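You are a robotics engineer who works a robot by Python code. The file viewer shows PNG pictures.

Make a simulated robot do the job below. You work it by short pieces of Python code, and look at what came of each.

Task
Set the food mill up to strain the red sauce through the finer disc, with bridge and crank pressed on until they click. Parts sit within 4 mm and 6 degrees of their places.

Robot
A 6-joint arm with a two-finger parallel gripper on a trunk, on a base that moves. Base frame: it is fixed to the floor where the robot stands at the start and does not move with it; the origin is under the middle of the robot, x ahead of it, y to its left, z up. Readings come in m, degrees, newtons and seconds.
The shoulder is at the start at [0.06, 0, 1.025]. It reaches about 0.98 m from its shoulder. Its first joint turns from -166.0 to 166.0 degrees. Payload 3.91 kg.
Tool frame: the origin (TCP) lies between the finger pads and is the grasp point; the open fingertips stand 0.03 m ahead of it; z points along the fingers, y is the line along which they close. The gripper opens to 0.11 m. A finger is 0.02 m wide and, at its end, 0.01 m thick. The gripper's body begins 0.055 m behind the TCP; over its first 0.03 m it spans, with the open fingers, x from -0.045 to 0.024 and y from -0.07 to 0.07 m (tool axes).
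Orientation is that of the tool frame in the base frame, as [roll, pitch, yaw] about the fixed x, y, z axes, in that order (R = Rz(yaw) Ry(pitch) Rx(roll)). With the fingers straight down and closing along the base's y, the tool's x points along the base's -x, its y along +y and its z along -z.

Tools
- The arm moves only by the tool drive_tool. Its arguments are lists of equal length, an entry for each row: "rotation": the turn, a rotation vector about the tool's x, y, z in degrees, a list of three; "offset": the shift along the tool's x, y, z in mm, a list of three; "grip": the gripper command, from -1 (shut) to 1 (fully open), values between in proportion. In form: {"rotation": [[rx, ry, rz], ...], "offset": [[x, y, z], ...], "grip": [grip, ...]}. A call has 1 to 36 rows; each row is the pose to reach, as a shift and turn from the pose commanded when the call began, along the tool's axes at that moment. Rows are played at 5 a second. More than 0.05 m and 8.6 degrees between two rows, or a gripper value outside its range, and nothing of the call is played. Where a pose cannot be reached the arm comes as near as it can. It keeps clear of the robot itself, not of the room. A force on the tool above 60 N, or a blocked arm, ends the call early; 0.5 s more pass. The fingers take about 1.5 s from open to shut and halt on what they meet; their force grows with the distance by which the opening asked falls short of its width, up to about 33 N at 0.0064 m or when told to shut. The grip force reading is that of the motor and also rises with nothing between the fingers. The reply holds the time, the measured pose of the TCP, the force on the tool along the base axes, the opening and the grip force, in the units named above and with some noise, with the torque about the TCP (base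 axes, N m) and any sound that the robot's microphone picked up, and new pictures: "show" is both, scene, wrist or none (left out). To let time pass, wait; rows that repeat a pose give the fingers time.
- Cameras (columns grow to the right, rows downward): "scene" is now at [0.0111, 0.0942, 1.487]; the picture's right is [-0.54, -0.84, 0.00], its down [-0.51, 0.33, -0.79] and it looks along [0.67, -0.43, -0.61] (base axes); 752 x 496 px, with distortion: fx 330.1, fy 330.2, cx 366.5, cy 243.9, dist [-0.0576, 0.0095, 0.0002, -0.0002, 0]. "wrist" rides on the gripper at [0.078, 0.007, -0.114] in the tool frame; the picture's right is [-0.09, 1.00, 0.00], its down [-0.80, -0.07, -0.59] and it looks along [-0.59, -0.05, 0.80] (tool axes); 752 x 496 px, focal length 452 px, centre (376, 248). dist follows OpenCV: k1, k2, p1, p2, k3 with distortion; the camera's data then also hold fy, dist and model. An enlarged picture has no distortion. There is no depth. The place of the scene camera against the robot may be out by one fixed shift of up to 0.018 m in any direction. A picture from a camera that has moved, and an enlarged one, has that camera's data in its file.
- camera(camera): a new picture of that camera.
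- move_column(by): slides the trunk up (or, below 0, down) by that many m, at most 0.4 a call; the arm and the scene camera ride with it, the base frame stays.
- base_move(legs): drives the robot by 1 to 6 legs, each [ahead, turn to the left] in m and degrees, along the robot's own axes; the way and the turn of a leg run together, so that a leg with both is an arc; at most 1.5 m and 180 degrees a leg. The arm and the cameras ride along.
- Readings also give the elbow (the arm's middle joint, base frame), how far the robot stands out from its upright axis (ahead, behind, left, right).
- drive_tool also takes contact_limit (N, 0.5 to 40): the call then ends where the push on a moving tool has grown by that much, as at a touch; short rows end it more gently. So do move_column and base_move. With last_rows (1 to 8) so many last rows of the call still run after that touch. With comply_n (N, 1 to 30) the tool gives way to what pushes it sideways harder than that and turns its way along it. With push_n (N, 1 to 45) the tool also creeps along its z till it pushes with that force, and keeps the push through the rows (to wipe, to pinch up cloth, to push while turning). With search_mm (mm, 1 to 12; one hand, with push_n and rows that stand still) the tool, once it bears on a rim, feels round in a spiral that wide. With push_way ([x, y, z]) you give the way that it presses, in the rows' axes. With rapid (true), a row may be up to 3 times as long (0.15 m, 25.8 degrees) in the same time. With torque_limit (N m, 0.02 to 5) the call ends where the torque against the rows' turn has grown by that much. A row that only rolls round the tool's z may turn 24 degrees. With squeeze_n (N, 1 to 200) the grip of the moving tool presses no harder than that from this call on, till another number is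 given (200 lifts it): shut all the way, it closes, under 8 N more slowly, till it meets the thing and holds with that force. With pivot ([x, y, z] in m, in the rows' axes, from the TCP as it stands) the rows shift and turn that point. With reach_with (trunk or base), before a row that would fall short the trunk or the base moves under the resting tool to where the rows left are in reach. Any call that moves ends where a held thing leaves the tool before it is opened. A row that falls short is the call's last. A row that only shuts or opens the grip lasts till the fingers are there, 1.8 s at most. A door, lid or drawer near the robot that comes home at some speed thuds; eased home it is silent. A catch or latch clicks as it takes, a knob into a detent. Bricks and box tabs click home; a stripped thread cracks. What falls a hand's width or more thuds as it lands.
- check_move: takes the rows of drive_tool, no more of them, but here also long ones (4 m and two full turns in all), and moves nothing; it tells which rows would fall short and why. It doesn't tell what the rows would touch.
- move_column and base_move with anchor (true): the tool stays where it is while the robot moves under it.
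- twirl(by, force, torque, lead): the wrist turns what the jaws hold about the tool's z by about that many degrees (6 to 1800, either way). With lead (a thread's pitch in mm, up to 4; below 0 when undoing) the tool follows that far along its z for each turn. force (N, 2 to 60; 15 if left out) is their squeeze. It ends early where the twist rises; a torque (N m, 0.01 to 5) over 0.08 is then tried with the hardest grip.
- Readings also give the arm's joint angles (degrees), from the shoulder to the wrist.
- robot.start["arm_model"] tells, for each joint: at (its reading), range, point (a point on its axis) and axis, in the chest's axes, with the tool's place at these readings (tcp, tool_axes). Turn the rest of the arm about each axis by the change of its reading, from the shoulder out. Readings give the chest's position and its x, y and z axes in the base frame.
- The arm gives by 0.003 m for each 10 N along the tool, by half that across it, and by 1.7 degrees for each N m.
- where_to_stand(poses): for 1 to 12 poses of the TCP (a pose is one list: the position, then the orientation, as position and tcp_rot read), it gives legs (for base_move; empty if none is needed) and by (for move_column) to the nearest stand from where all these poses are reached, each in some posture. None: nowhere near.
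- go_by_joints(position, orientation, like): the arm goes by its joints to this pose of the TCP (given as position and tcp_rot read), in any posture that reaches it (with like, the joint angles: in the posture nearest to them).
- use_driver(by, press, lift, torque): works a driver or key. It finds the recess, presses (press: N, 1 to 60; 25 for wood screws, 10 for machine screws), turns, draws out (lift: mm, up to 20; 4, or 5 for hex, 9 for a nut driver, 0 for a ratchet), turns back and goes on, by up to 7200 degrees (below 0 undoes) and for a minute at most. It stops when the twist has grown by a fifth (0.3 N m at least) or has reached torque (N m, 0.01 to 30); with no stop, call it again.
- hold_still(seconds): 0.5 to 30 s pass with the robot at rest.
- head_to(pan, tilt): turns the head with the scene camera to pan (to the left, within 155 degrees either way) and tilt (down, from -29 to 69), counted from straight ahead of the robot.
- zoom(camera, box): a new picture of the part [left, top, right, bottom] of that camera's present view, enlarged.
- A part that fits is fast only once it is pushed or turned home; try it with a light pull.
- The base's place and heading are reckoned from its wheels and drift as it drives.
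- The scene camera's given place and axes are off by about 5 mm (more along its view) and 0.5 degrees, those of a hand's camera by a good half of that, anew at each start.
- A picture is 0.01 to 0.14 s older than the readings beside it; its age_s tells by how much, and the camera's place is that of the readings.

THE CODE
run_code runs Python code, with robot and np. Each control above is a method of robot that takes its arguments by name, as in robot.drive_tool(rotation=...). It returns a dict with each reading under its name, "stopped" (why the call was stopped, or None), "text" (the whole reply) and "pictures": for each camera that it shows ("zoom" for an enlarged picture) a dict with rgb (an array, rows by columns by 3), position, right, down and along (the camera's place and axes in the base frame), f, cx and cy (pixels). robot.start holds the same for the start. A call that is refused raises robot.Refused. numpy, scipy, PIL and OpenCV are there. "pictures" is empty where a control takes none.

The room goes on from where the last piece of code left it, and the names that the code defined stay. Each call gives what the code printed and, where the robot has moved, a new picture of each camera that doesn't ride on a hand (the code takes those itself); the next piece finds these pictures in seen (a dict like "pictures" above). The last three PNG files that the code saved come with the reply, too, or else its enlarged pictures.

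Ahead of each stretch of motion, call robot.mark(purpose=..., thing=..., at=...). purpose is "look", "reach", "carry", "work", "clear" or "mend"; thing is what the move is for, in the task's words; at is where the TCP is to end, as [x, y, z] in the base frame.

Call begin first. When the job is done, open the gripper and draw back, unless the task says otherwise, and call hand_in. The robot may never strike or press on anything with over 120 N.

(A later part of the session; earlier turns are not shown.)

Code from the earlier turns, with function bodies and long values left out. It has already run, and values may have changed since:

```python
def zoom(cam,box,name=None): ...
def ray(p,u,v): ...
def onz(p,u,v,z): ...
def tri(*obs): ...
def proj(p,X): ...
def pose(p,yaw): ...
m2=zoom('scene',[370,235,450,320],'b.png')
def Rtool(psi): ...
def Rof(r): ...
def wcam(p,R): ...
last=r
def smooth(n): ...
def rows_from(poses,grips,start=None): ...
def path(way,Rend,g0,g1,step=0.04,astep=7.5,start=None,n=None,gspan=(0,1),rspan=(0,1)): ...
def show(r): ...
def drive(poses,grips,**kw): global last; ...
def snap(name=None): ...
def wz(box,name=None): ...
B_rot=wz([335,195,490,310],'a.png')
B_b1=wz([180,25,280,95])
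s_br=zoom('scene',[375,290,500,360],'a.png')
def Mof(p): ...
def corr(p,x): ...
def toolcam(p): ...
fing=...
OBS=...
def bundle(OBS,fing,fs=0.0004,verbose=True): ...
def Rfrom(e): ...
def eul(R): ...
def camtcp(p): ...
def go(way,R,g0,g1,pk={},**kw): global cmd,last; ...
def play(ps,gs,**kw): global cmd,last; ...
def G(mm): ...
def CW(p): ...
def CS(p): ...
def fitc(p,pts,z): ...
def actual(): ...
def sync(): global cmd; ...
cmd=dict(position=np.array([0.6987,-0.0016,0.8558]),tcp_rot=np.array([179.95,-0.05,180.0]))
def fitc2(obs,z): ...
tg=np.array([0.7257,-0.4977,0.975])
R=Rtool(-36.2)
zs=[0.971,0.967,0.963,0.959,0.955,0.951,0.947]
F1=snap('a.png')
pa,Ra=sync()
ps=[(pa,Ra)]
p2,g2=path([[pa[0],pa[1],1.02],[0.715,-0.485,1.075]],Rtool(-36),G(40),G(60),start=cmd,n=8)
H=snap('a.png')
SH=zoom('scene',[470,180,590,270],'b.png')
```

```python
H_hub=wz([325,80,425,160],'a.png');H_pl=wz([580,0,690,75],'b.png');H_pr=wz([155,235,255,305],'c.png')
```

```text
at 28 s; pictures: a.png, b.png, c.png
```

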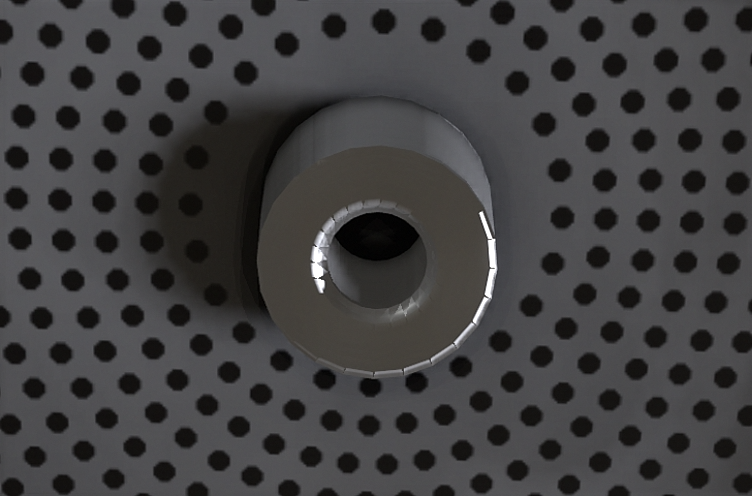

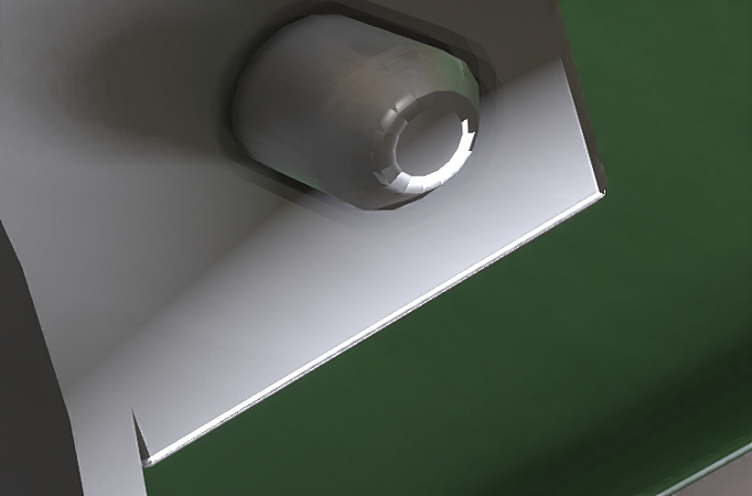

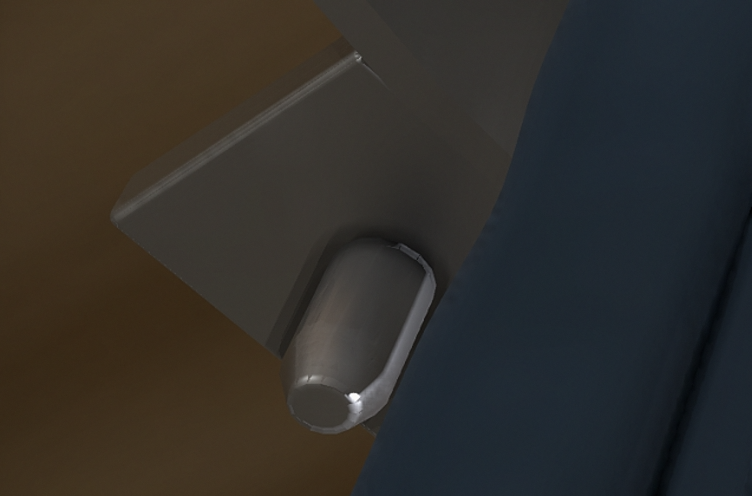

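```python
OBS['pinR'].append(('w',H_pr,320,407));OBS['earR1'].append(('w',H_pr,113,217));OBS['earR4'].append(('w',H_pr,358,58))
OBS['pinL'].append(('w',H_pl,429,143));OBS['earL1'].append(('w',H_pl,604,194));OBS['earL3'].append(('w',H_pl,146,464))
OBS['pinL'].append(('s',SH,120,229));OBS['pinR'].append(('s',SH,586,150))
OBS['hubM']=[('w',H_hub,376.5,263.5),('s',SH,309,314)]
xw,xs,P=bundle(OBS,fing)
for z in (0.936,0.938,0.94): print(z,fitc(CW(H_hub),[(257,262),(496,262),(378,146),(376,378),(293,180),(463,182),(292,345),(460,345)],z))
sync()
robot.mark(purpose='reach',thing='rotor',at=[0.803,-0.2237,0.935])
r=go([[0.775,-0.30,1.085],[0.803,-0.2237,1.0]],Rtool(-12),G(60),G(40))
I=snap('a.png');print(camtcp(I)[0],eul(camtcp(I)[1]))
I_z=wz([290,40,480,230],'b.png')
```

```text
chi 40.07616251948779 66 max 1.6995668600363092
w [-2.1699 -4.679   1.2041] [-0.348  -0.0627  0.156 ] [0.2651 0.2255 0.5269] [0.0356 0.0594 0.0326]
s [ 7.7735 19.3076 -6.2146] [ 0.1509 -0.2553  0.0275]
shaft [ 0.803  -0.2237  0.9402] [0.5 0.4 0.8]
bladeU [ 0.8215 -0.2765  0.861 ] [0.6 0.4 0.9]
bladeL [ 0.771  -0.2705  0.8307] [0.5 0.4 0.9]
crank [ 0.7048 -0.167   0.8424] [0.4 0.4 0.7]
pinL [ 0.7384 -0.3841  1.0106] [0.5 0.3 0.8]
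pinR [ 0.7111 -0.6097  1.0109] [0.5 1.1 1.1]
earL1 [ 0.7551 -0.3731  0.9957] [0.5 0.3 0.8]
earL2 [ 0.7248 -0.3696  0.9953] [0.6 0.4 1.1]
earR1 [ 0.6946 -0.6217  0.9945] [0.4 1.1 1.1]
brR [ 0.612  -0.3361  0.8346] [0.6 0.9 1.9]
brC [ 0.6253 -0.223   0.8433] [0.6 0.4 1.7]
brL [ 0.6388 -0.1104  0.8357] [0.3 0.3 0.7]
brc1 [ 0.6234 -0.3522  0.8328] [0.6 1.1 2.1]
brc2 [ 0.6532 -0.0981  0.8354] [0.4 0.3 0.7]
hub [ 0.698  -0.0014  0.838 ] [0.5 0.3 0.9]
earR2 [ 0.7251 -0.624   0.9962] [0.8 1.8 1.8]
earR3 [ 0.728  -0.5969  0.9966] [1.  2.  2.4]
earR4 [ 0.6976 -0.5941  0.9956] [0.5 1.5 1.8]
earL3 [ 0.7524 -0.4     0.9945] [0.6 0.3 1.1]
hubM [ 0.7247 -0.4978  0.939 ] [0.5 0.5 1.2]
0.936 (array([ 0.7256, -0.4988]), np.float64(0.011045115003075364), np.float64(0.04579454368800785))
0.938 (array([ 0.725 , -0.4983]), np.float64(0.01095698408090256), np.float64(0.04542914097210339))
0.94 (array([ 0.7244, -0.4978]), np.float64(0.010868853158749912), np.float64(0.04506373824579753))
actual [ 0.7156 -0.4855  1.0757] [179.7375  -0.192  144.0496]
t 31.0 pos [0.8027, -0.2243, 0.9993] rot [-179.8, -0.3, 168.1] F [-0.6, -1.2, 0.3] T [-0.02, 0.02, -0.01] gap 0.0407 gf 0.0 stop None
  j [-28.4, 33.7, 0.0, 82.9, -0.2, 63.7, -0.7] chest [0.1713, -0.051, 1.0255] {}
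  err mm [-0.3 -0.6 -0.7] deg [-0.1335  0.3349  0.1005]
[ 0.8028 -0.2237  0.9977] [-179.83     -0.2336  167.9843]
at 31 s; pictures: scene, a.png, b.png
```

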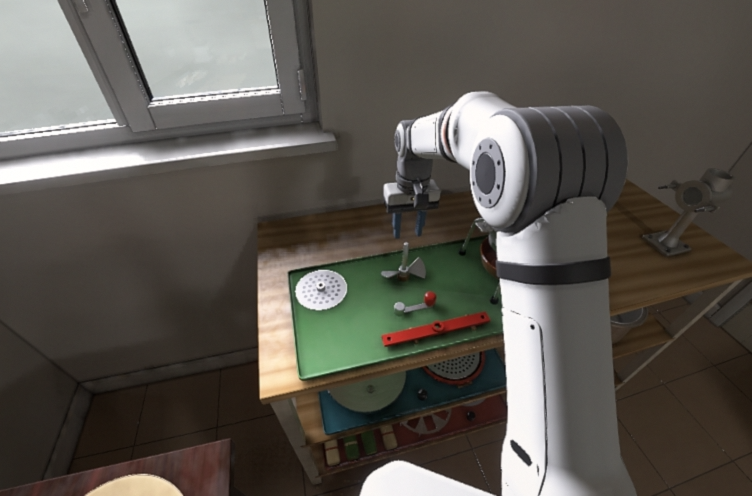

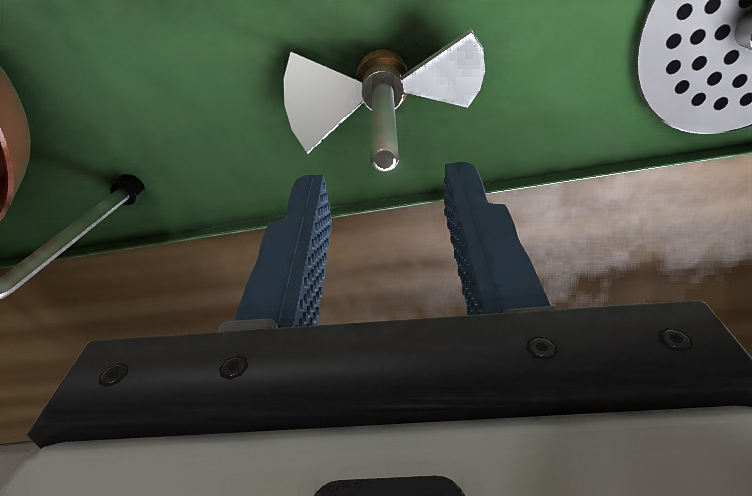

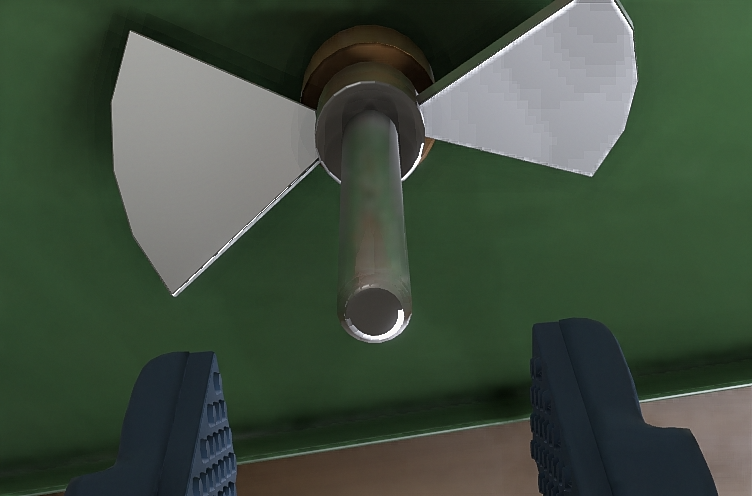

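```python
OBS['shaft'].append(('w',I_z,374,312));OBS['bladeU'].append(('w',I_z,174,295));OBS['bladeL'].append(('w',I_z,130,31))
OBS['rhub']=[('w',I_z,370,135),('w',B_rot,374,177),('s',m2,338,197)]
xw,xs,P=bundle(OBS,fing,verbose=False)
for k in ('shaft','rhub','bladeU','bladeL','hubM'):print(k,P[k])
print(xw[:3]*1000,np.degrees(xw[3:]))
print('shaft dia',fitc(CW(I_z),[(337,310),(411,308),(374,343),(348,332),(402,331)],P['shaft'][2]-0.002))
```

```text
shaft [ 0.8028 -0.2238  0.9404]
rhub [ 0.8028 -0.2237  0.8539]
bladeU [ 0.822  -0.2763  0.8604]
bladeL [ 0.7719 -0.2704  0.8297]
hubM [ 0.7248 -0.4978  0.939 ]
[-2.1534 -4.68    1.3094] [-0.3505 -0.0546  0.1689]
shaft dia (array([ 0.803 , -0.2241]), np.float64(0.005776295577883274), np.float64(0.10056997795320541))
at 31 s; pictures: none, as the robot has not moved
```

```python
cmd=dict(position=np.array([0.8029,-0.2237,0.999]),tcp_rot=np.array([-179.9,-0.12,168.0]))
r=go([[0.8028,-0.2238,0.935]],Rtool(-12),G(40),G(26),pk=dict(n=6))
pa,Ra=actual();print(pa,eul(Ra),'shaft in tool',Ra.T@(P['shaft']-pa))
e=Ra.T@(P['shaft']-pa)
if abs(e[0])<0.003 and abs(e[1])<0.0015:
    r=play([(cmd['position'],Rof(cmd))],[-1])
J=snap('a.png');print(camtcp(J)[0],eul(camtcp(J)[1]))
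J_z=wz([290,80,480,290],'b.png')
```

```text
t 33.0 pos [0.7991, -0.2235, 0.9361] rot [179.8, -0.3, 168.0] F [-0.8, 0.2, 1.5] T [0.01, 0.03, 0.02] gap 0.026 gf 0.0 stop None
  j [-28.2, 37.5, 0.0, 86.9, 0.4, 55.9, -1.2] chest [0.1712, -0.0511, 1.0255] {}
  err mm [-3.7  0.3  1.1] deg [ 0.258   0.2519 -0.0005]
[ 0.8021 -0.2234  0.9352] [179.6263  -0.317  167.9986] shaft in tool [-0.0008 -0.0002 -0.0051]
t 33.6 pos [0.7992, -0.2237, 0.936] rot [179.8, -0.3, 168.0] F [0.0, -0.6, 0.3] T [-0.04, 0.0, -0.04] gap 0.0114 gf 33.2 stop None
  j [-28.1, 37.6, 0.0, 86.8, 0.4, 55.9, -1.2] chest [0.1712, -0.0511, 1.0256] {}
  err mm [-3.6  0.1  1. ] deg [ 0.258   0.2519 -0.0005]
[ 0.8022 -0.2236  0.9352] [179.6616  -0.3297 167.9869]
at 34 s; pictures: scene, a.png, b.png
```

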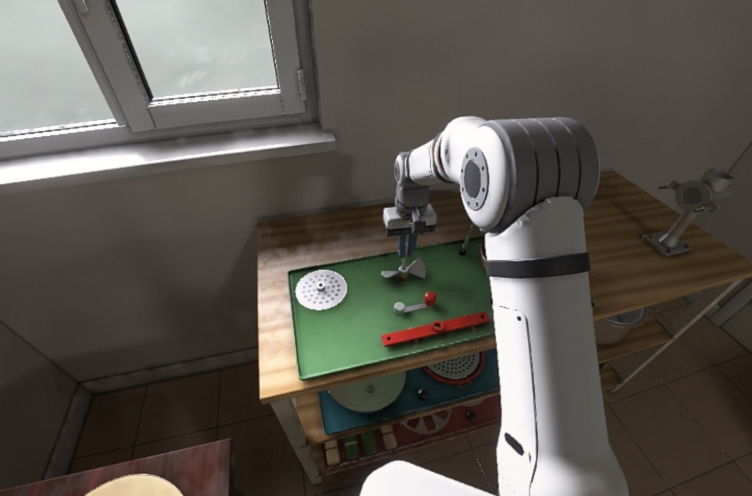

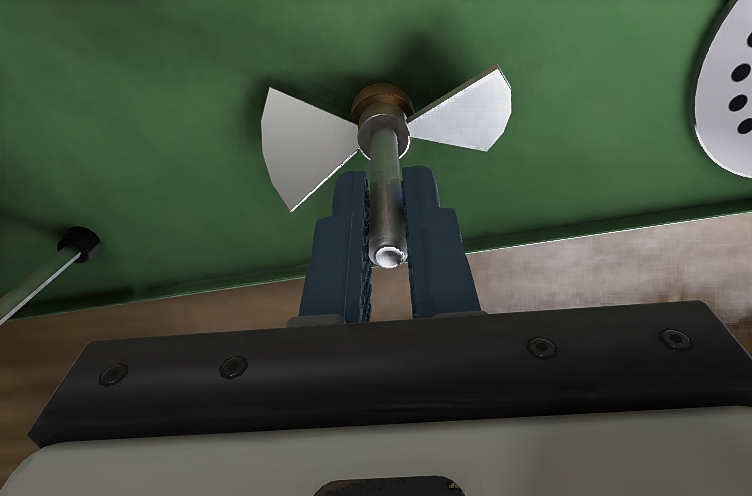

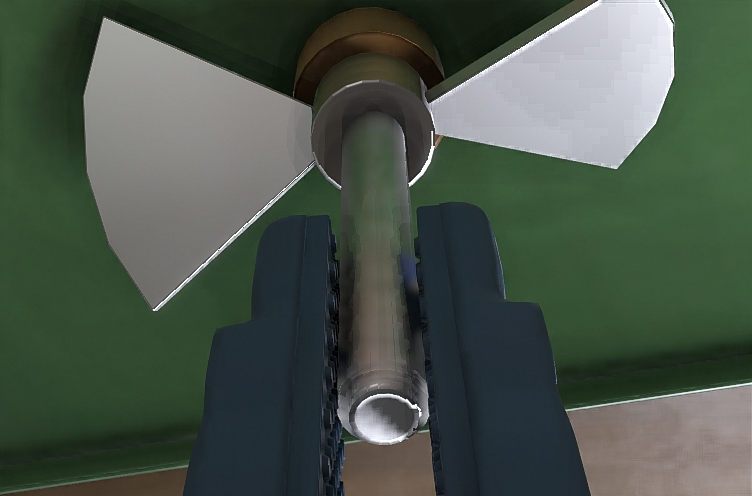

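```python
q=CW(J_z)
for k,uv in (('shaft',(386,418)),('rhub',(373,137)),('bladeU',(155,310)),('bladeL',(104,18))):
    print(k,proj(q,P[k]),uv,(onz(q,*uv,P[k][2])-P[k])*1000)
pj,Rj=camtcp(J)
print('hub in tool',Rj.T@(onz(q,373,137,P['rhub'][2])-pj),'top',Rj.T@(onz(q,386,418,P['shaft'][2])-pj))
print(last['text'])
```

```text
shaft [[382.808  414.3692]] (386, 418) [0.6687 0.2205 0.    ]
rhub [[371.0687 137.5077]] (373, 137) [0.0119 0.3789 0.    ]
bladeU [[150.8534 308.3832]] (155, 310) [0.6082 0.6492 0.    ]
bladeL [[99.6501 14.3329]] (104, 18) [0.9143 0.5172 0.    ]
hub in tool [-0.001  -0.0001  0.0813] top [-0.0012  0.0003 -0.0052]
clock: 33.6
position: [0.7992, -0.2237, 0.936]
tcp_rot: [179.8, -0.3, 168.0]
force: [0.0, -0.6, 0.3]
mean force: [0.06, -0.1, 0.24]
wrist_torque: [-0.04, 0.0, -0.04]
finger_gap: 0.0114
grasp_force: 33.2
joint angles: [-28.1, 37.6, 0.0, 86.8, 0.4, 55.9, -1.2]
elbow: [0.4825, -0.1527, 1.3158]
joints allow a turn about the tool's z of: [170.0, -170.0]
trunk travel left (down, up): [-0.45, 0.16]
robot x, y, heading: [0.173, -0.0532, -41.2]
stands out: [0.647, 0.26, 0.344, 0.263]
chest position: [0.1712, -0.0511, 1.0256]
chest axes: [[0.7533, -0.6576, -0.0001], [0.6576, 0.7533, -0.0001], [0.0002, -0.0001, 1.0]]
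head pan, tilt: [20.0, 42.1]
at 34 s; pictures: none, as the robot has not moved
```

```python
sync()
robot.mark(purpose='carry',thing='rotor',at=[0.7241,-0.4975,1.037])
r=go([[0.8025,-0.2237,1.04],[0.79,-0.26,1.17],[0.7241,-0.4975,1.18],[0.7241,-0.4975,1.068]],Rtool(-36),-1,-1,pk=dict(rspan=(0.12,0.8)))
K=snap('a.png');pk_,Rk=camtcp(K);print(pk_,eul(Rk))
K_z=wz([310,60,460,170],'b.png')
SK=zoom('scene',[480,185,570,260],'c.png')
```

```text
actual [ 0.8022 -0.2236  0.9352] [179.6616  -0.3297 167.9869]
t 38.3 pos [0.7241, -0.4987, 1.0692] rot [-179.8, 0.1, 144.3] F [0.7, 0.9, -1.1] T [0.01, 0.02, 0.01] gap 0.0109 gf 33.7 stop None
  j [-2.4, 38.8, 0.0, 62.8, -0.2, 78.3, -3.0] chest [0.1713, -0.0512, 1.0255] {}
  err mm [ 0.  -1.2  1.2] deg [-0.2207  0.0361  0.2998]
[ 0.7251 -0.4977  1.0685] [-179.7613    0.0761  144.2235]
at 38 s; pictures: scene, a.png, b.png, c.png
```

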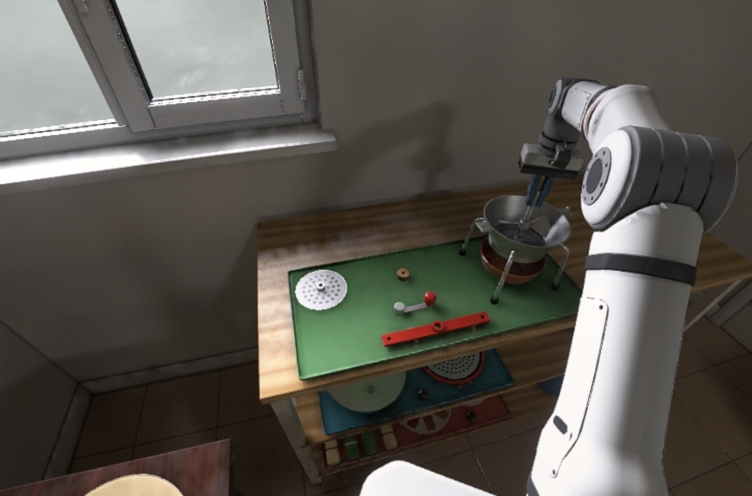

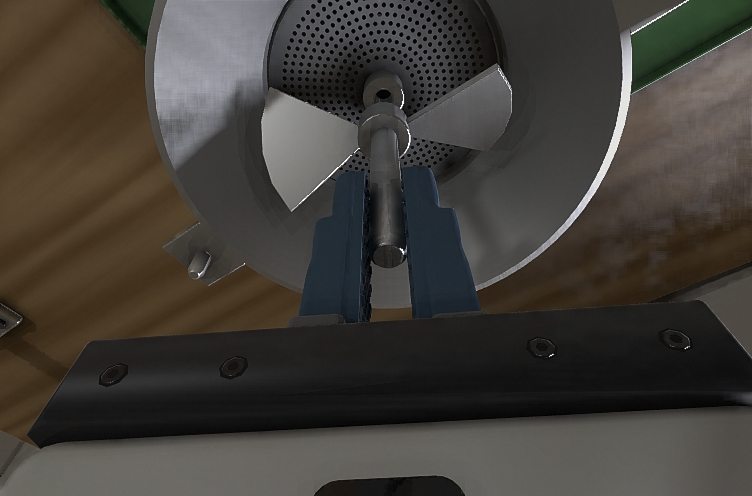

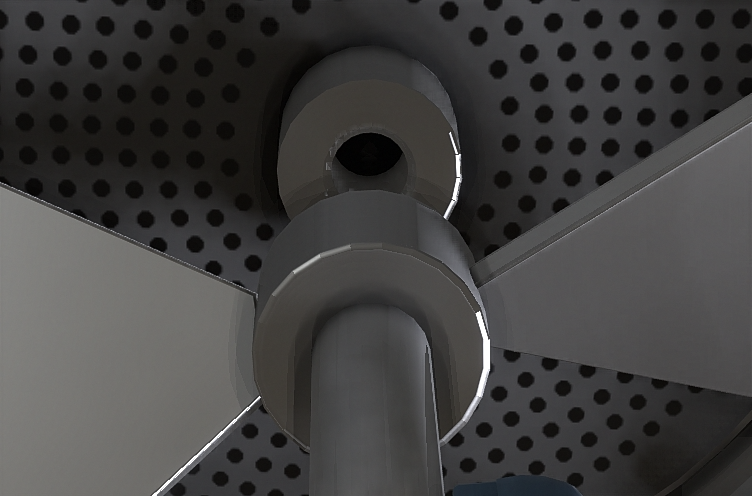

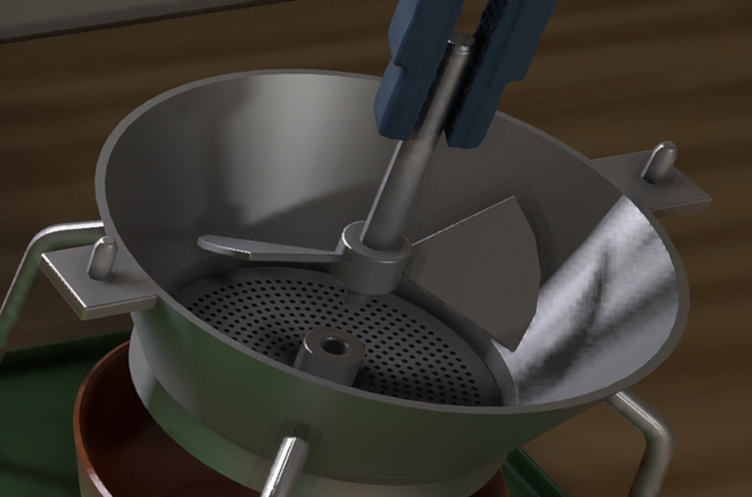

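```python
q=CW(K_z)
hubc=fitc(q,[(277,165),(462,165),(370,81),(304,107),(436,107),(290,214),(446,217)],0.9385);print('disc hub',hubc)
zt=pk_[2]-0.0813
rh=fitc(q,[(254,345),(491,345),(368,243),(292,272),(455,275),(310,450),(442,445)],zt);print('rotor hub',rh, Rk.T@(np.r_[rh[0],zt]-pk_))
tip=pk_+Rk@np.array([-0.001,-0.0002,0.113]);print('tip pred',tip,proj(CS(SK),tip),proj(CS(SK),[0.7249,-0.4981,0.9385]))
```

```text
disc hub (array([ 0.7249, -0.4975]), np.float64(0.010761361519619336), np.float64(0.1969661521862825))
rotor hub (array([ 0.7264, -0.499 ]), np.float64(0.011809740515879607), np.float64(0.08571410010540376)) [-0.0018  0.      0.0813]
tip pred [ 0.7256 -0.4989  0.9555] [[347.6597 308.5274]] [[333.2392 344.7087]]
at 38 s; pictures: none, as the robot has not moved
```

```python
pa,Ra=sync()
xy=pa[:2]+np.array([-0.0011,0.0012])
zs=np.arange(pa[2]-0.004,1.027,-0.004)
ps=[(np.r_[xy,z],Ra) for z in zs]
r=play(ps,[-1]*len(ps),contact_limit=4)
L=snap('a.png');print(camtcp(L)[0],eul(camtcp(L)[1]))
L_z=wz([250,40,530,230],'b.png')
SL=zoom('scene',[480,185,570,260],'c.png')
```

```text
actual [ 0.7251 -0.4977  1.0685] [-179.7613    0.0761  144.2235]
t 40.9 pos [0.7222, -0.4971, 1.038] rot [-179.8, 0.1, 144.3] F [0.3, 0.2, -0.3] T [-0.02, 0.04, -0.02] gap 0.0109 gf 32.7 stop stopped in row 10: the force on the tool changed by as much as was asked; the commanded pose now lies on the row's line, as far along as the tool got
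  j [-2.4, 39.4, 0.0, 66.9, -0.2, 73.6, -3.0] chest [0.1713, -0.0512, 1.0255] {}
clock: 40.9
position: [0.7222, -0.4971, 1.038]
tcp_rot: [-179.8, 0.1, 144.3]
force: [0.3, 0.2, -0.3]
wrist_torque: [-0.02, 0.04, -0.02]
finger_gap: 0.0109
grasp_force: 32.7
joint angles: [-2.4, 39.4, 0.0, 66.9, -0.2, 73.6, -3.0]
elbow: [0.4393, -0.2674, 1.3104]
joints allow a turn about the tool's z of: [170.0, -170.0]
trunk travel left (down, up): [-0.45, 0.16]
robot x, y, heading: [0.173, -0.0532, -41.2]
stands out: [0.755, 0.26, 0.269, 0.263]
chest position: [0.1713, -0.0512, 1.0255]
chest axes: [[0.7533, -0.6576, -0.0003], [0.6576, 0.7533, 0.0], [0.0002, -0.0002, 1.0]]
head pan, tilt: [20.0, 42.1]
stopped in row 10: the force on the tool changed by as much as was asked; the commanded pose now lies on the row's line, as far along as the tool got
[ 0.7249 -0.4966  1.0367] [-179.8185    0.0377  144.32  ]
at 41 s; pictures: scene, a.png, b.png, c.png
```

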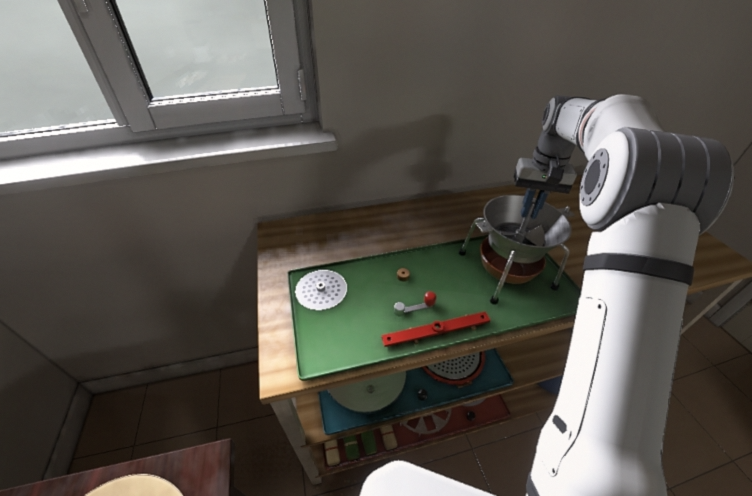

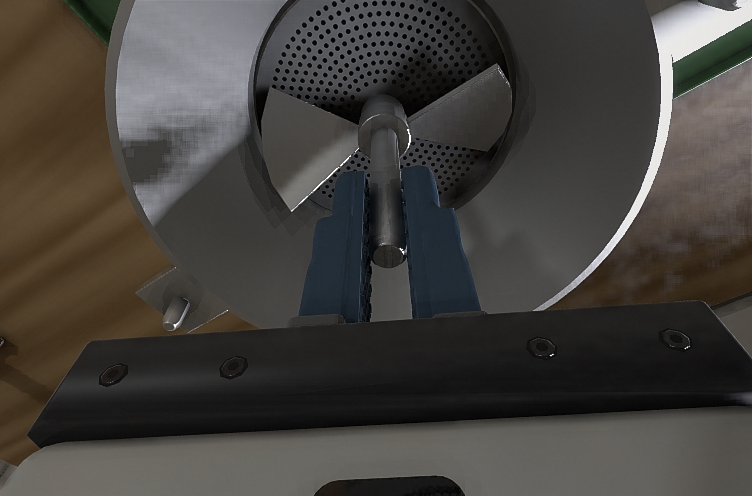

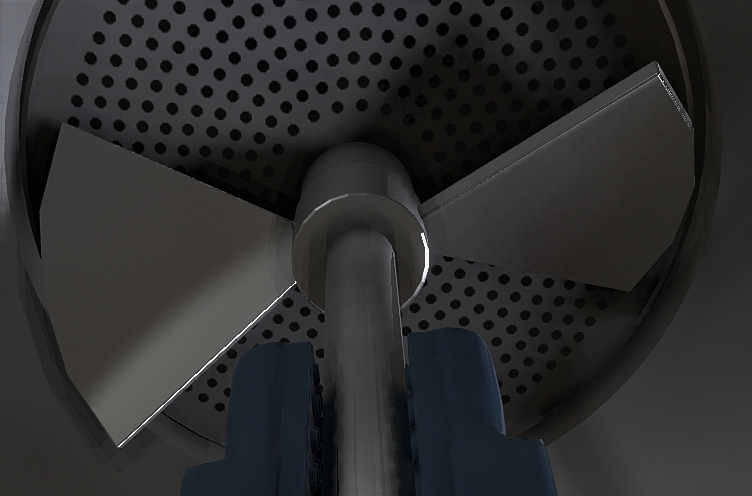

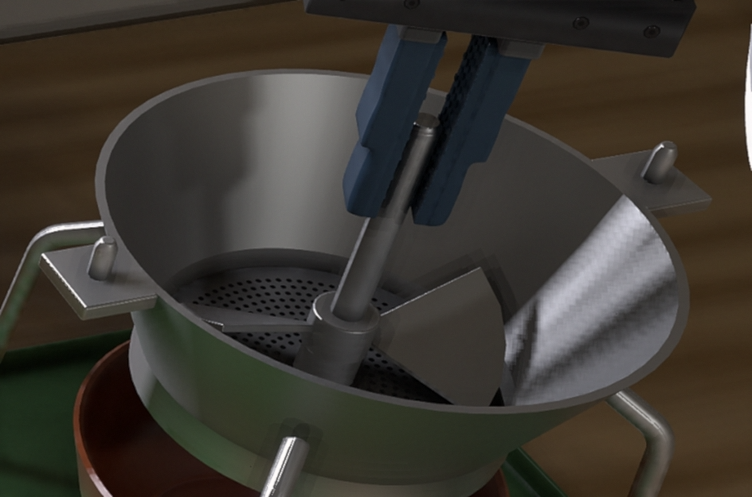

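```python
for uv in [(376,388),(600,333),(150,447)]: print('tray rim',onz(CS(s_br),*uv,0.828))
pa,Ra=sync()
robot.mark(purpose='clear',thing='rotor',at=[0.715,-0.45,1.13])
p2,g2=path([[pa[0],pa[1],1.10],[0.715,-0.45,1.13]],Rtool(-97),G(50),G(50),start=cmd,rspan=(0.1,1),n=14)
r=play([(pa,Ra)]+p2,[G(50)]+g2)
M=snap('a.png');print(camtcp(M)[0],eul(camtcp(M)[1]))
SM=zoom('scene',[480,180,570,255],'b.png')
```

```text
tray rim [ 0.5814 -0.2009  0.828 ]
tray rim [ 0.5712 -0.2897  0.828 ]
tray rim [ 0.5899 -0.1147  0.828 ]
actual [ 0.7249 -0.4966  1.0367] [-179.8185    0.0377  144.32  ]
t 44.8 pos [0.7135, -0.4499, 1.1314] rot [179.7, -0.1, 82.7] F [0.8, 0.3, 1.1] T [-0.03, 0.01, 0.01] gap 0.05 gf 0.1 stop None
  j [-5.1, 31.3, 0.0, 66.2, 0.2, 82.2, 61.3] chest [0.1712, -0.051, 1.0255] {}
  err mm [-1.5  0.1  1.4] deg [ 0.0619 -0.3101 -0.3003]
[ 0.7139 -0.4499  1.1314] [179.6275  -0.0388  82.6944]
at 45 s; pictures: scene, a.png, b.png
```

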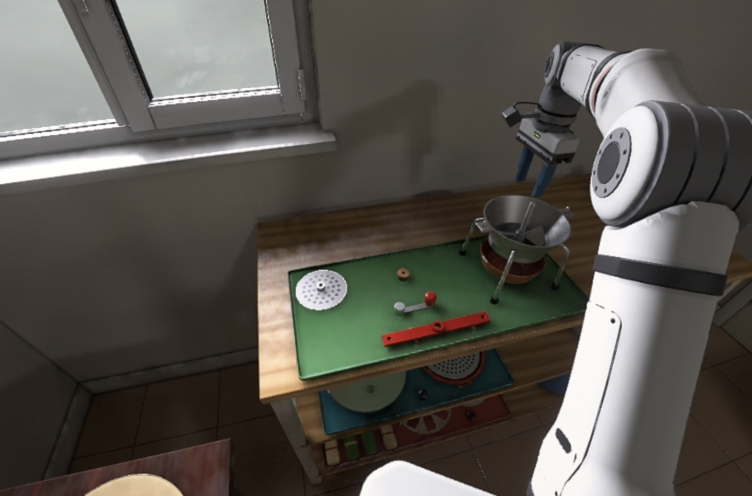

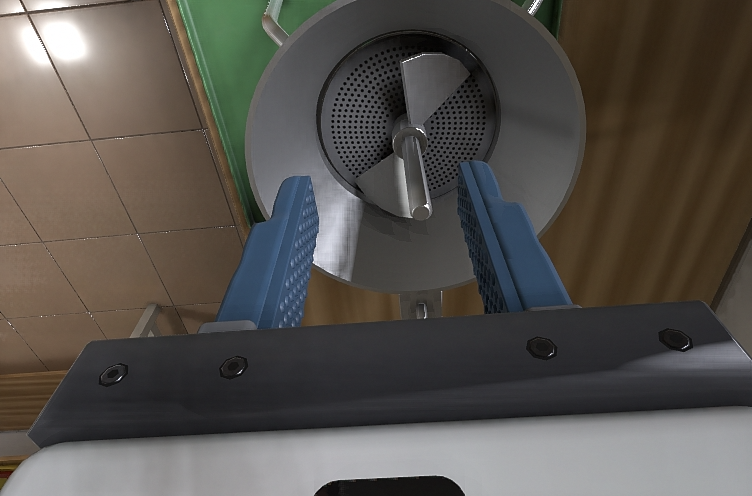

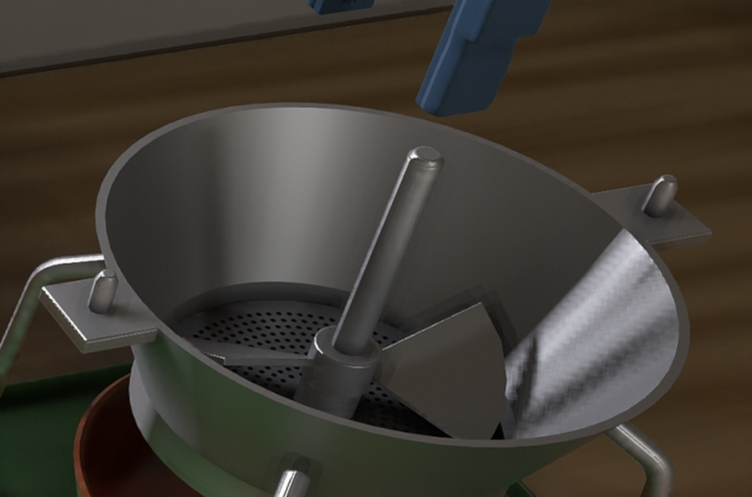

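```python
M_sh=wz([350,110,490,235],'a.png');M_pr=wz([380,270,470,330],'b.png');M_rim=wz([225,0,605,305],'c.png')
```

```text
at 45 s; pictures: a.png, b.png, c.png
```

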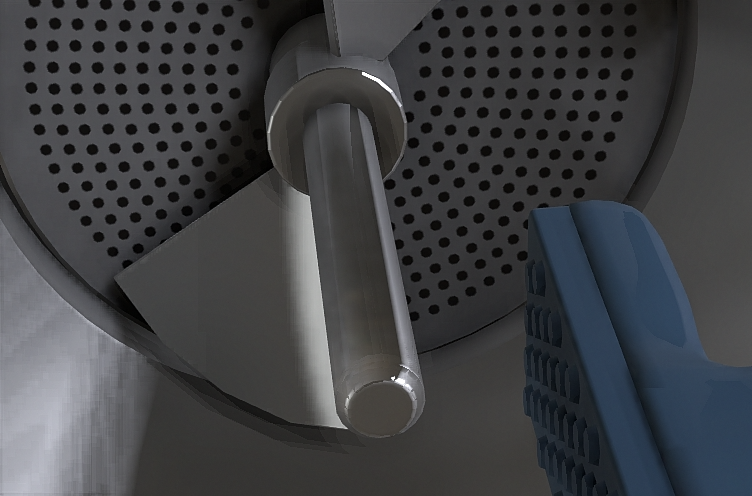

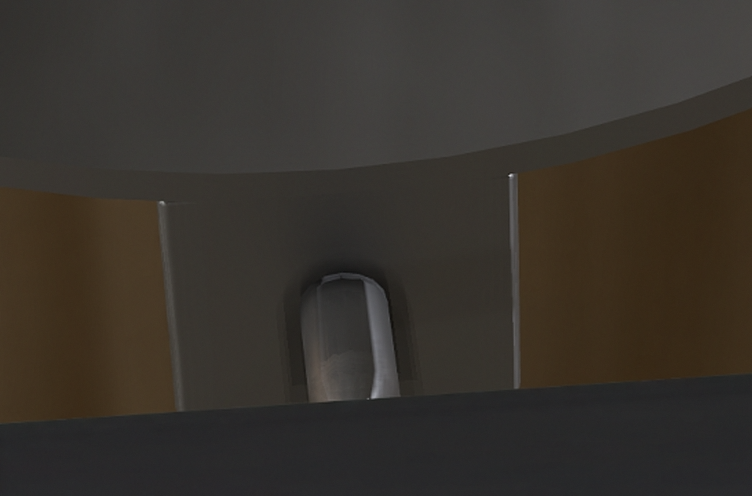

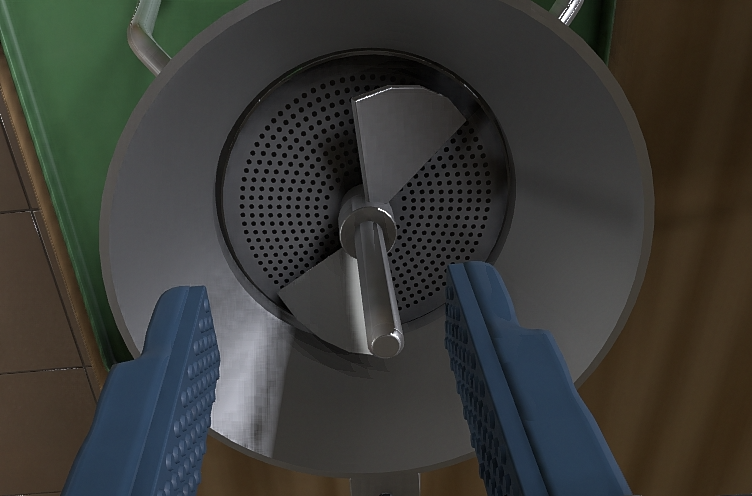

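```python
OBS['earR4'].append(('w',M_pr,161,204));OBS['earR3'].append(('w',M_pr,513,176))
OBS['shaftM']=[('w',M_sh,380,409),('s',SM,425,153)]
OBS['rhubM']=[('w',M_sh,337,135),('s',SM,347,345)]
xw,xs,P=bundle(OBS,fing)
print('rim',fitc(CW(M_rim),[(99,232),(654,210),(375,474),(159,75),(600,53),(215,431),(575,385),(250,0)],0.9957))
print('top',onz(CW(M_sh),380,409,1.0418),'hub',onz(CW(M_sh),337,135,0.9553))
sync()
robot.mark(purpose='reach',thing='bridge',at=[0.6253,-0.223,0.855])
r=go([[0.65,-0.27,1.11],[0.6253,-0.223,0.95]],Rtool(-97),G(50),G(44))
N=snap('a.png');print(camtcp(N)[0],eul(camtcp(N)[1]))
```

```text
chi 77.18627763684987 81 max 1.9745335888574405
w [-2.3955 -4.7493  0.4131] [-0.3569 -0.0861  0.1618] [0.2293 0.2212 0.4566] [0.0324 0.0387 0.0304]
s [10.1239 19.0909 -7.9083] [ 0.1715 -0.3966  0.0728]
shaft [ 0.802  -0.224   0.9413] [0.4 0.2 0.7]
bladeU [ 0.8211 -0.2765  0.8614] [0.4 0.3 0.7]
bladeL [ 0.7711 -0.2705  0.8306] [0.4 0.3 0.7]
crank [ 0.7043 -0.1672  0.8431] [0.3 0.3 0.6]
pinL [ 0.7375 -0.3842  1.0117] [0.4 0.3 0.7]
pinR [ 0.7105 -0.6097  1.0114] [0.5 1.  1.1]
earL1 [ 0.7543 -0.3732  0.9967] [0.4 0.3 0.7]
earL2 [ 0.7239 -0.3696  0.9966] [0.6 0.3 1. ]
earR1 [ 0.694  -0.6218  0.9951] [0.4 1.  1.1]
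brR [ 0.6113 -0.3362  0.8354] [0.5 0.9 1.9]
brC [ 0.6247 -0.2231  0.8442] [0.5 0.4 1.7]
brL [ 0.6382 -0.1106  0.8364] [0.3 0.3 0.6]
brc1 [ 0.6227 -0.3523  0.8338] [0.6 1.  2. ]
brc2 [ 0.6526 -0.0984  0.8361] [0.3 0.2 0.7]
hub [ 0.6975 -0.0016  0.8386] [0.4 0.2 0.8]
earR2 [ 0.7246 -0.6242  0.9965] [0.7 1.7 1.8]
earR3 [ 0.7271 -0.5964  0.9981] [0.3 0.7 0.9]
earR4 [ 0.6964 -0.5926  0.9982] [0.3 0.7 0.9]
earL3 [ 0.7518 -0.3999  0.9953] [0.6 0.3 1. ]
hubM [ 0.724  -0.4977  0.94  ] [0.5 0.5 1.1]
rhub [ 0.8022 -0.2239  0.8547] [0.5 0.3 1.1]
shaftM [ 0.7239 -0.4985  1.0425] [0.3 0.7 1. ]
rhubM [ 0.7241 -0.4985  0.9556] [0.3 0.6 1. ]
rim (array([ 0.7243, -0.4964]), np.float64(0.09964503520881071), np.float64(1.0024097678879296))
top [ 0.7238 -0.4991  1.0418] hub [ 0.724  -0.4987  0.9553]
actual [ 0.7139 -0.4499  1.1314] [179.6275  -0.0388  82.6944]
t 48.0 pos [0.6245, -0.2229, 0.9483] rot [-179.9, -0.1, 83.2] F [-0.8, -0.5, -0.1] T [-0.04, -0.02, 0.01] gap 0.0438 gf 0.1 stop None
  j [-23.1, 16.4, 0.0, 120.7, 0.1, 43.0, 78.7] chest [0.1711, -0.051, 1.0255] {}
  err mm [-0.8  0.1 -1.7] deg [0.1113 0.0873 0.2001]
[ 0.6251 -0.2237  0.9465] [-179.9969    0.0166   83.2466]
at 48 s; pictures: scene, a.png
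```

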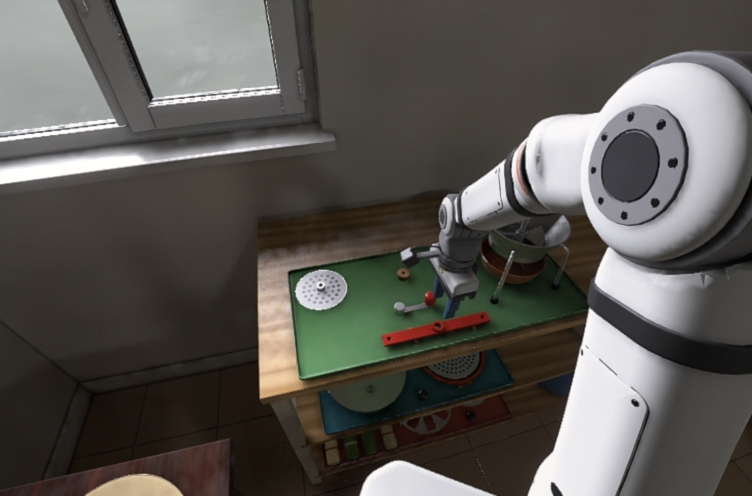

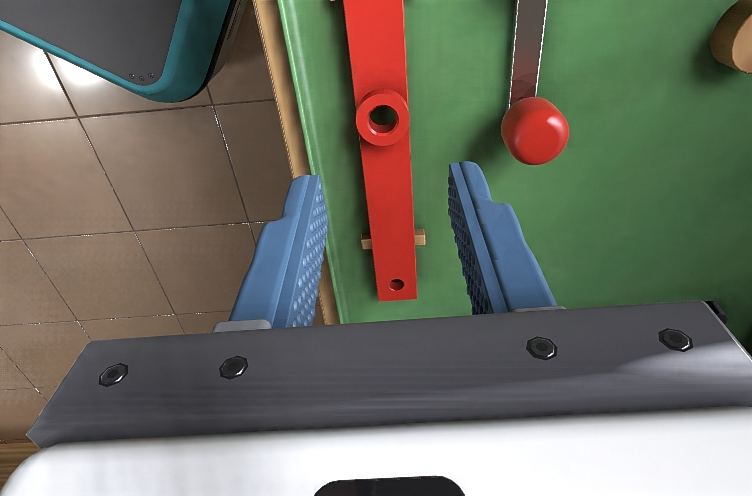

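```python
N_c=wz([330,75,440,160],'a.png');N_e=wz([350,255,445,315],'b.png');N_t=wz([320,0,590,180],'c.png')
```

```text
at 48 s; pictures: a.png, b.png, c.png
```

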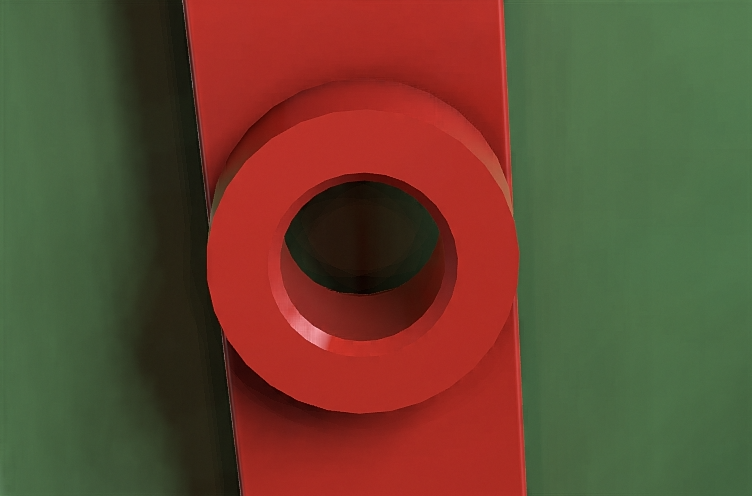

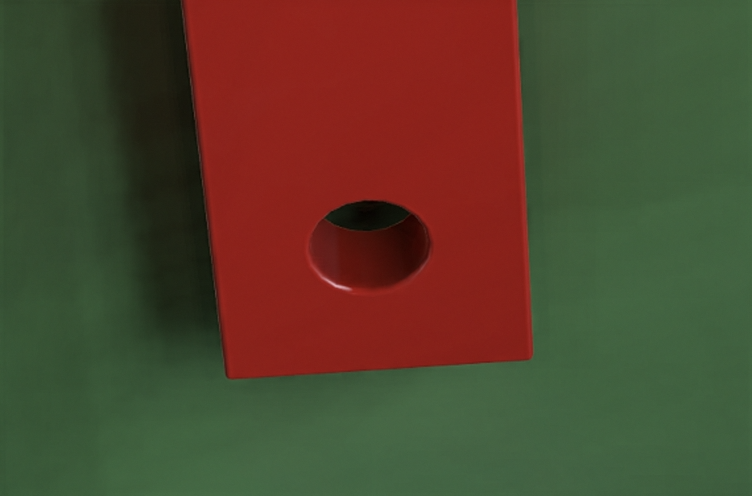

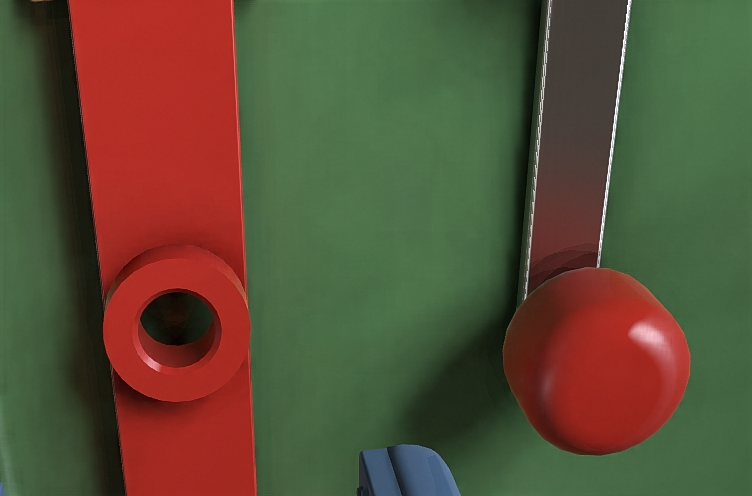

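```python
OBS['brC'].append(('w',N_c,362.5,265));OBS['brR'].append(('w',N_e,369,248));OBS['brc1'].append(('w',N_e,531,359))
OBS['brc3']=[('w',N_e,228,379),('w',B_b1,100,207)]
xw,xs,P=bundle(OBS,fing,verbose=False)
print(xw[:3]*1000,np.degrees(xw[3:]))
for k in ('brL','brC','brR','brc1','brc2','brc3','pinL','pinR','shaftM','rhubM','crank'):print(k,P[k])
def ang(a,b): d=a-b;return np.degrees(np.arctan2(d[1],d[0]))
print('bridge',ang(P['brR'],P['brL']),ang(P['brc1'],P['brc2']),np.linalg.norm(P['brL']-P['brR']),(P['brL']+P['brR'])/2,'pins',ang(P['pinR'],P['pinL']),np.linalg.norm(P['pinL']-P['pinR']),(P['pinL']+P['pinR'])/2)
print('hole r',fitc(CW(N_e),[(305,250),(433,244),(366,200),(370,295)],0.8362), 'bottom', [fitc(CW(N_e),[(326,217),(365,231),(411,213)],z) for z in (0.829,0.828,0.827)])
```

```text
[-2.5967 -4.7907  0.1078] [-0.3673 -0.108   0.1627]
brL [ 0.638  -0.1109  0.8366]
brC [ 0.6242 -0.2233  0.8459]
brR [ 0.6107 -0.3355  0.8384]
brc1 [ 0.6217 -0.3509  0.8379]
brc2 [ 0.6524 -0.0987  0.8363]
brc3 [ 0.5965 -0.3471  0.8391]
pinL [ 0.7372 -0.3843  1.012 ]
pinR [ 0.7101 -0.6094  1.0121]
shaftM [ 0.7237 -0.4981  1.043 ]
rhubM [ 0.7238 -0.4981  0.9563]
crank [ 0.704  -0.1675  0.8433]
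bridge -96.93691881002344 -96.95125176096464 0.22625837712229485 [ 0.6243 -0.2232  0.8375] pins -96.86924256554947 0.2267299845368248 [ 0.7236 -0.4969  1.0121]
hole r (array([ 0.6105, -0.3378]), np.float64(0.005251243191468812), np.float64(0.027524062463331507)) bottom [(array([ 0.6106, -0.3378]), np.float64(0.0045013840577901075), np.float64(1.366962099069724e-11)), (array([ 0.6105, -0.3386]), np.float64(0.004521043814710838), np.float64(4.5146178462296405e-11)), (array([ 0.6104, -0.3395]), np.float64(0.004540703571602592), np.float64(3.632424222521635e-11))]
at 48 s; pictures: none, as the robot has not moved
```

```python
pa,Ra=sync()
cmd['position']=pa+np.array([0,0,0.001])
r=go([[0.6243,-0.2232,0.856]],Rtool(-96.9),G(44),G(38),pk=dict(n=7))
pa,Ra=actual();e=Ra.T@(np.array([0.6243,-0.2232,0.8372])-pa);print(pa,eul(Ra),'bridge in tool',e)
if abs(e[0])<0.003 and abs(e[1])<0.002:
    r=play([(cmd['position'],Rof(cmd))],[-1])
O=snap('a.png');print(camtcp(O)[0],eul(camtcp(O)[1]))
O_z=wz([300,0,480,330],'b.png')
SO=zoom('scene',[375,280,500,360],'c.png')
```

```text
actual [ 0.6251 -0.2237  0.9465] [-179.9969    0.0166   83.2466]
t 50.0 pos [0.6216, -0.2214, 0.8571] rot [-179.6, -0.1, 83.2] F [0.3, 0.6, -0.5] T [0.01, -0.01, -0.02] gap 0.0382 gf 0.1 stop None
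  j [-23.2, 26.6, 0.0, 123.9, 0.1, 29.8, 78.8] chest [0.1711, -0.0511, 1.0255] {}
  err mm [-2.7  1.8  1.1] deg [0.147  0.3852 0.1003]
[ 0.6247 -0.2213  0.8552] [-179.6616   -0.141    83.2618] bridge in tool [-0.0019 -0.      0.018 ]
t 50.8 pos [0.6218, -0.2214, 0.8569] rot [-179.7, -0.2, 82.6] F [-0.3, 0.0, 0.0] T [-0.01, 0.04, 0.0] gap 0.0255 gf 32.8 stop None
  j [-23.2, 26.7, 0.0, 123.9, 0.1, 29.8, 79.3] chest [0.1712, -0.0511, 1.0255] {}
  err mm [-2.5  1.8  0.9] deg [ 0.2358  0.2728 -0.4995]
[ 0.624  -0.2216  0.8558] [-179.7808   -0.0916   82.6235]
at 51 s; pictures: scene, a.png, b.png, c.png
```

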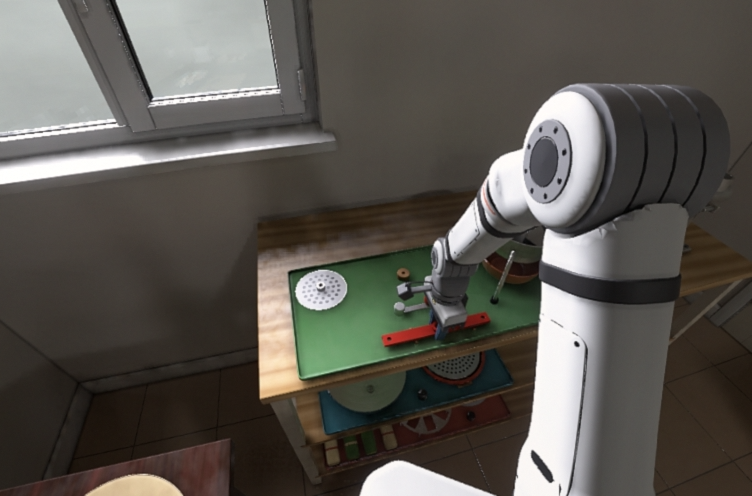

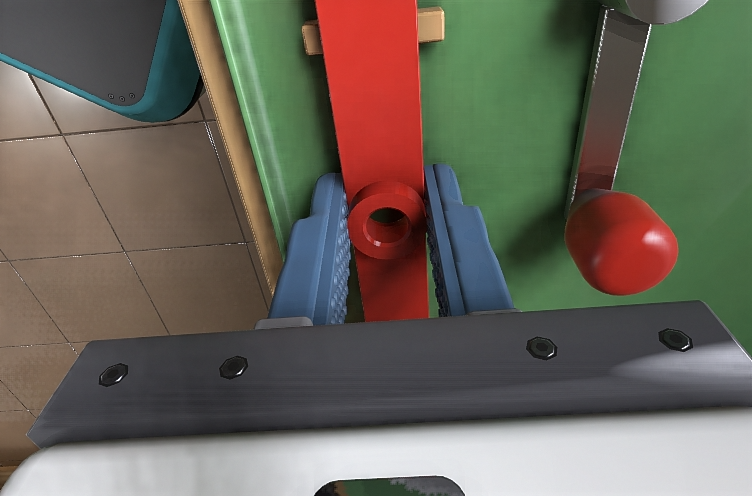

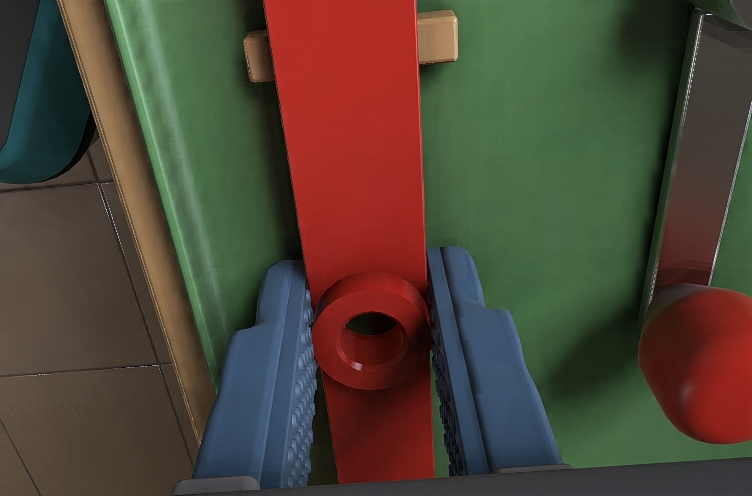

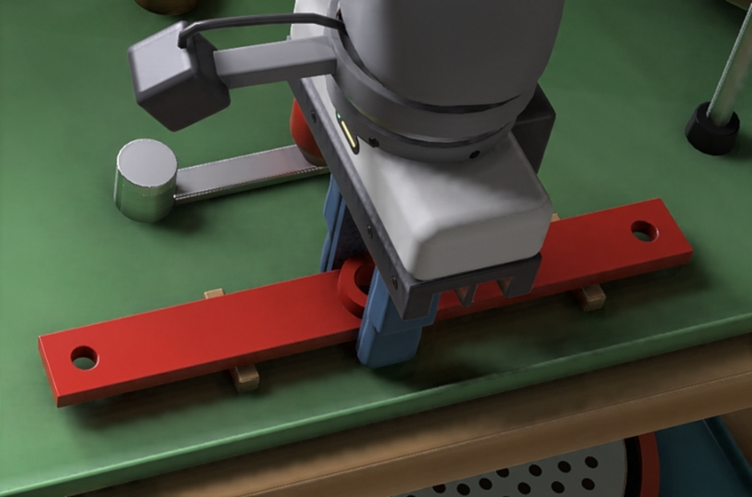

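```python
po,Ro=camtcp(O);q=CW(O_z)
bc=fitc(q,[(312,335),(430,332),(371,389),(327,371),(414,370),(340,292),(400,290)],0.8459);print(bc)
bcT=Ro.T@(np.r_[bc[0],0.8459]-po);print('boss in tool',bcT)
eR=[Ro.T@(onz(q,*uv,0.8372)-po) for uv in [(416,0),(425,240),(434,477)]]
eL=[Ro.T@(onz(q,*uv,0.8372)-po) for uv in [(264,0),(302,245),(339,482)]]
print(np.array(eR),np.array(eL))
hl=onz(CS(SO),84,357,0.8372);hr=onz(CS(SO),644,231,0.8372);print(hl,hr,ang(hr,hl),'before',ang(onz(CS(s_br),643,199,.8372),onz(CS(s_br),84,325,.8372)),onz(CS(s_br),643,199,.8372),onz(CS(s_br),84,325,.8372))
```

```text
(array([ 0.6233, -0.2214]), np.float64(0.013057488318639203), np.float64(0.6212475022814838))
boss in tool [ 0.0001 -0.0007  0.0099]
[[ 0.0625  0.012   0.0187]
 [ 0.018   0.0122  0.0186]
 [-0.052   0.0125  0.0185]] [[ 0.0648 -0.0137  0.0188]
 [ 0.0191 -0.0135  0.0187]
 [-0.0517 -0.0132  0.0186]]
[ 0.637  -0.1109  0.8372] [ 0.6096 -0.3356  0.8372] -96.94866651324686 before -96.91391391366814 [ 0.6105 -0.3359  0.8372] [ 0.6378 -0.1112  0.8372]
at 51 s; pictures: none, as the robot has not moved
```

```python
O_b=wz([335,170,440,270],'c.png')
pa,Ra=sync()
robot.mark(purpose='carry',thing='bridge',at=[0.7237,-0.497,1.022])
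r=go([[pa[0],pa[1],1.02],[0.635,-0.25,1.125],[0.7243,-0.4972,1.135],[0.7243,-0.4972,1.080]],Rtool(-97.1),-1,-1)
Q=snap('a.png');pq,Rq=camtcp(Q);print(pq,eul(Rq))
Q_b=wz([335,130,440,270]);Q_z=wz([300,0,480,330])
SQ=zoom('scene',[465,165,590,255],'b.png')
```

```text
actual [ 0.624  -0.2216  0.8558] [-179.7808   -0.0916   82.6235]
t 55.4 pos [0.7245, -0.4978, 1.0829] rot [180.0, 0.3, 83.2] F [0.6, -0.1, 0.1] T [-0.01, -0.01, -0.01] gap 0.0255 gf 32.8 stop None
  j [-2.5, 38.4, 0.0, 61.6, -0.2, 79.8, 58.2] chest [0.1714, -0.0513, 1.0255] {}
  err mm [ 0.2 -0.6  2.9] deg [-0.2978  0.0363  0.3   ]
[ 0.7259 -0.4965  1.0809] [179.9237   0.2066  83.1572]
at 55 s; pictures: scene, c.png, a.png, b.png
```

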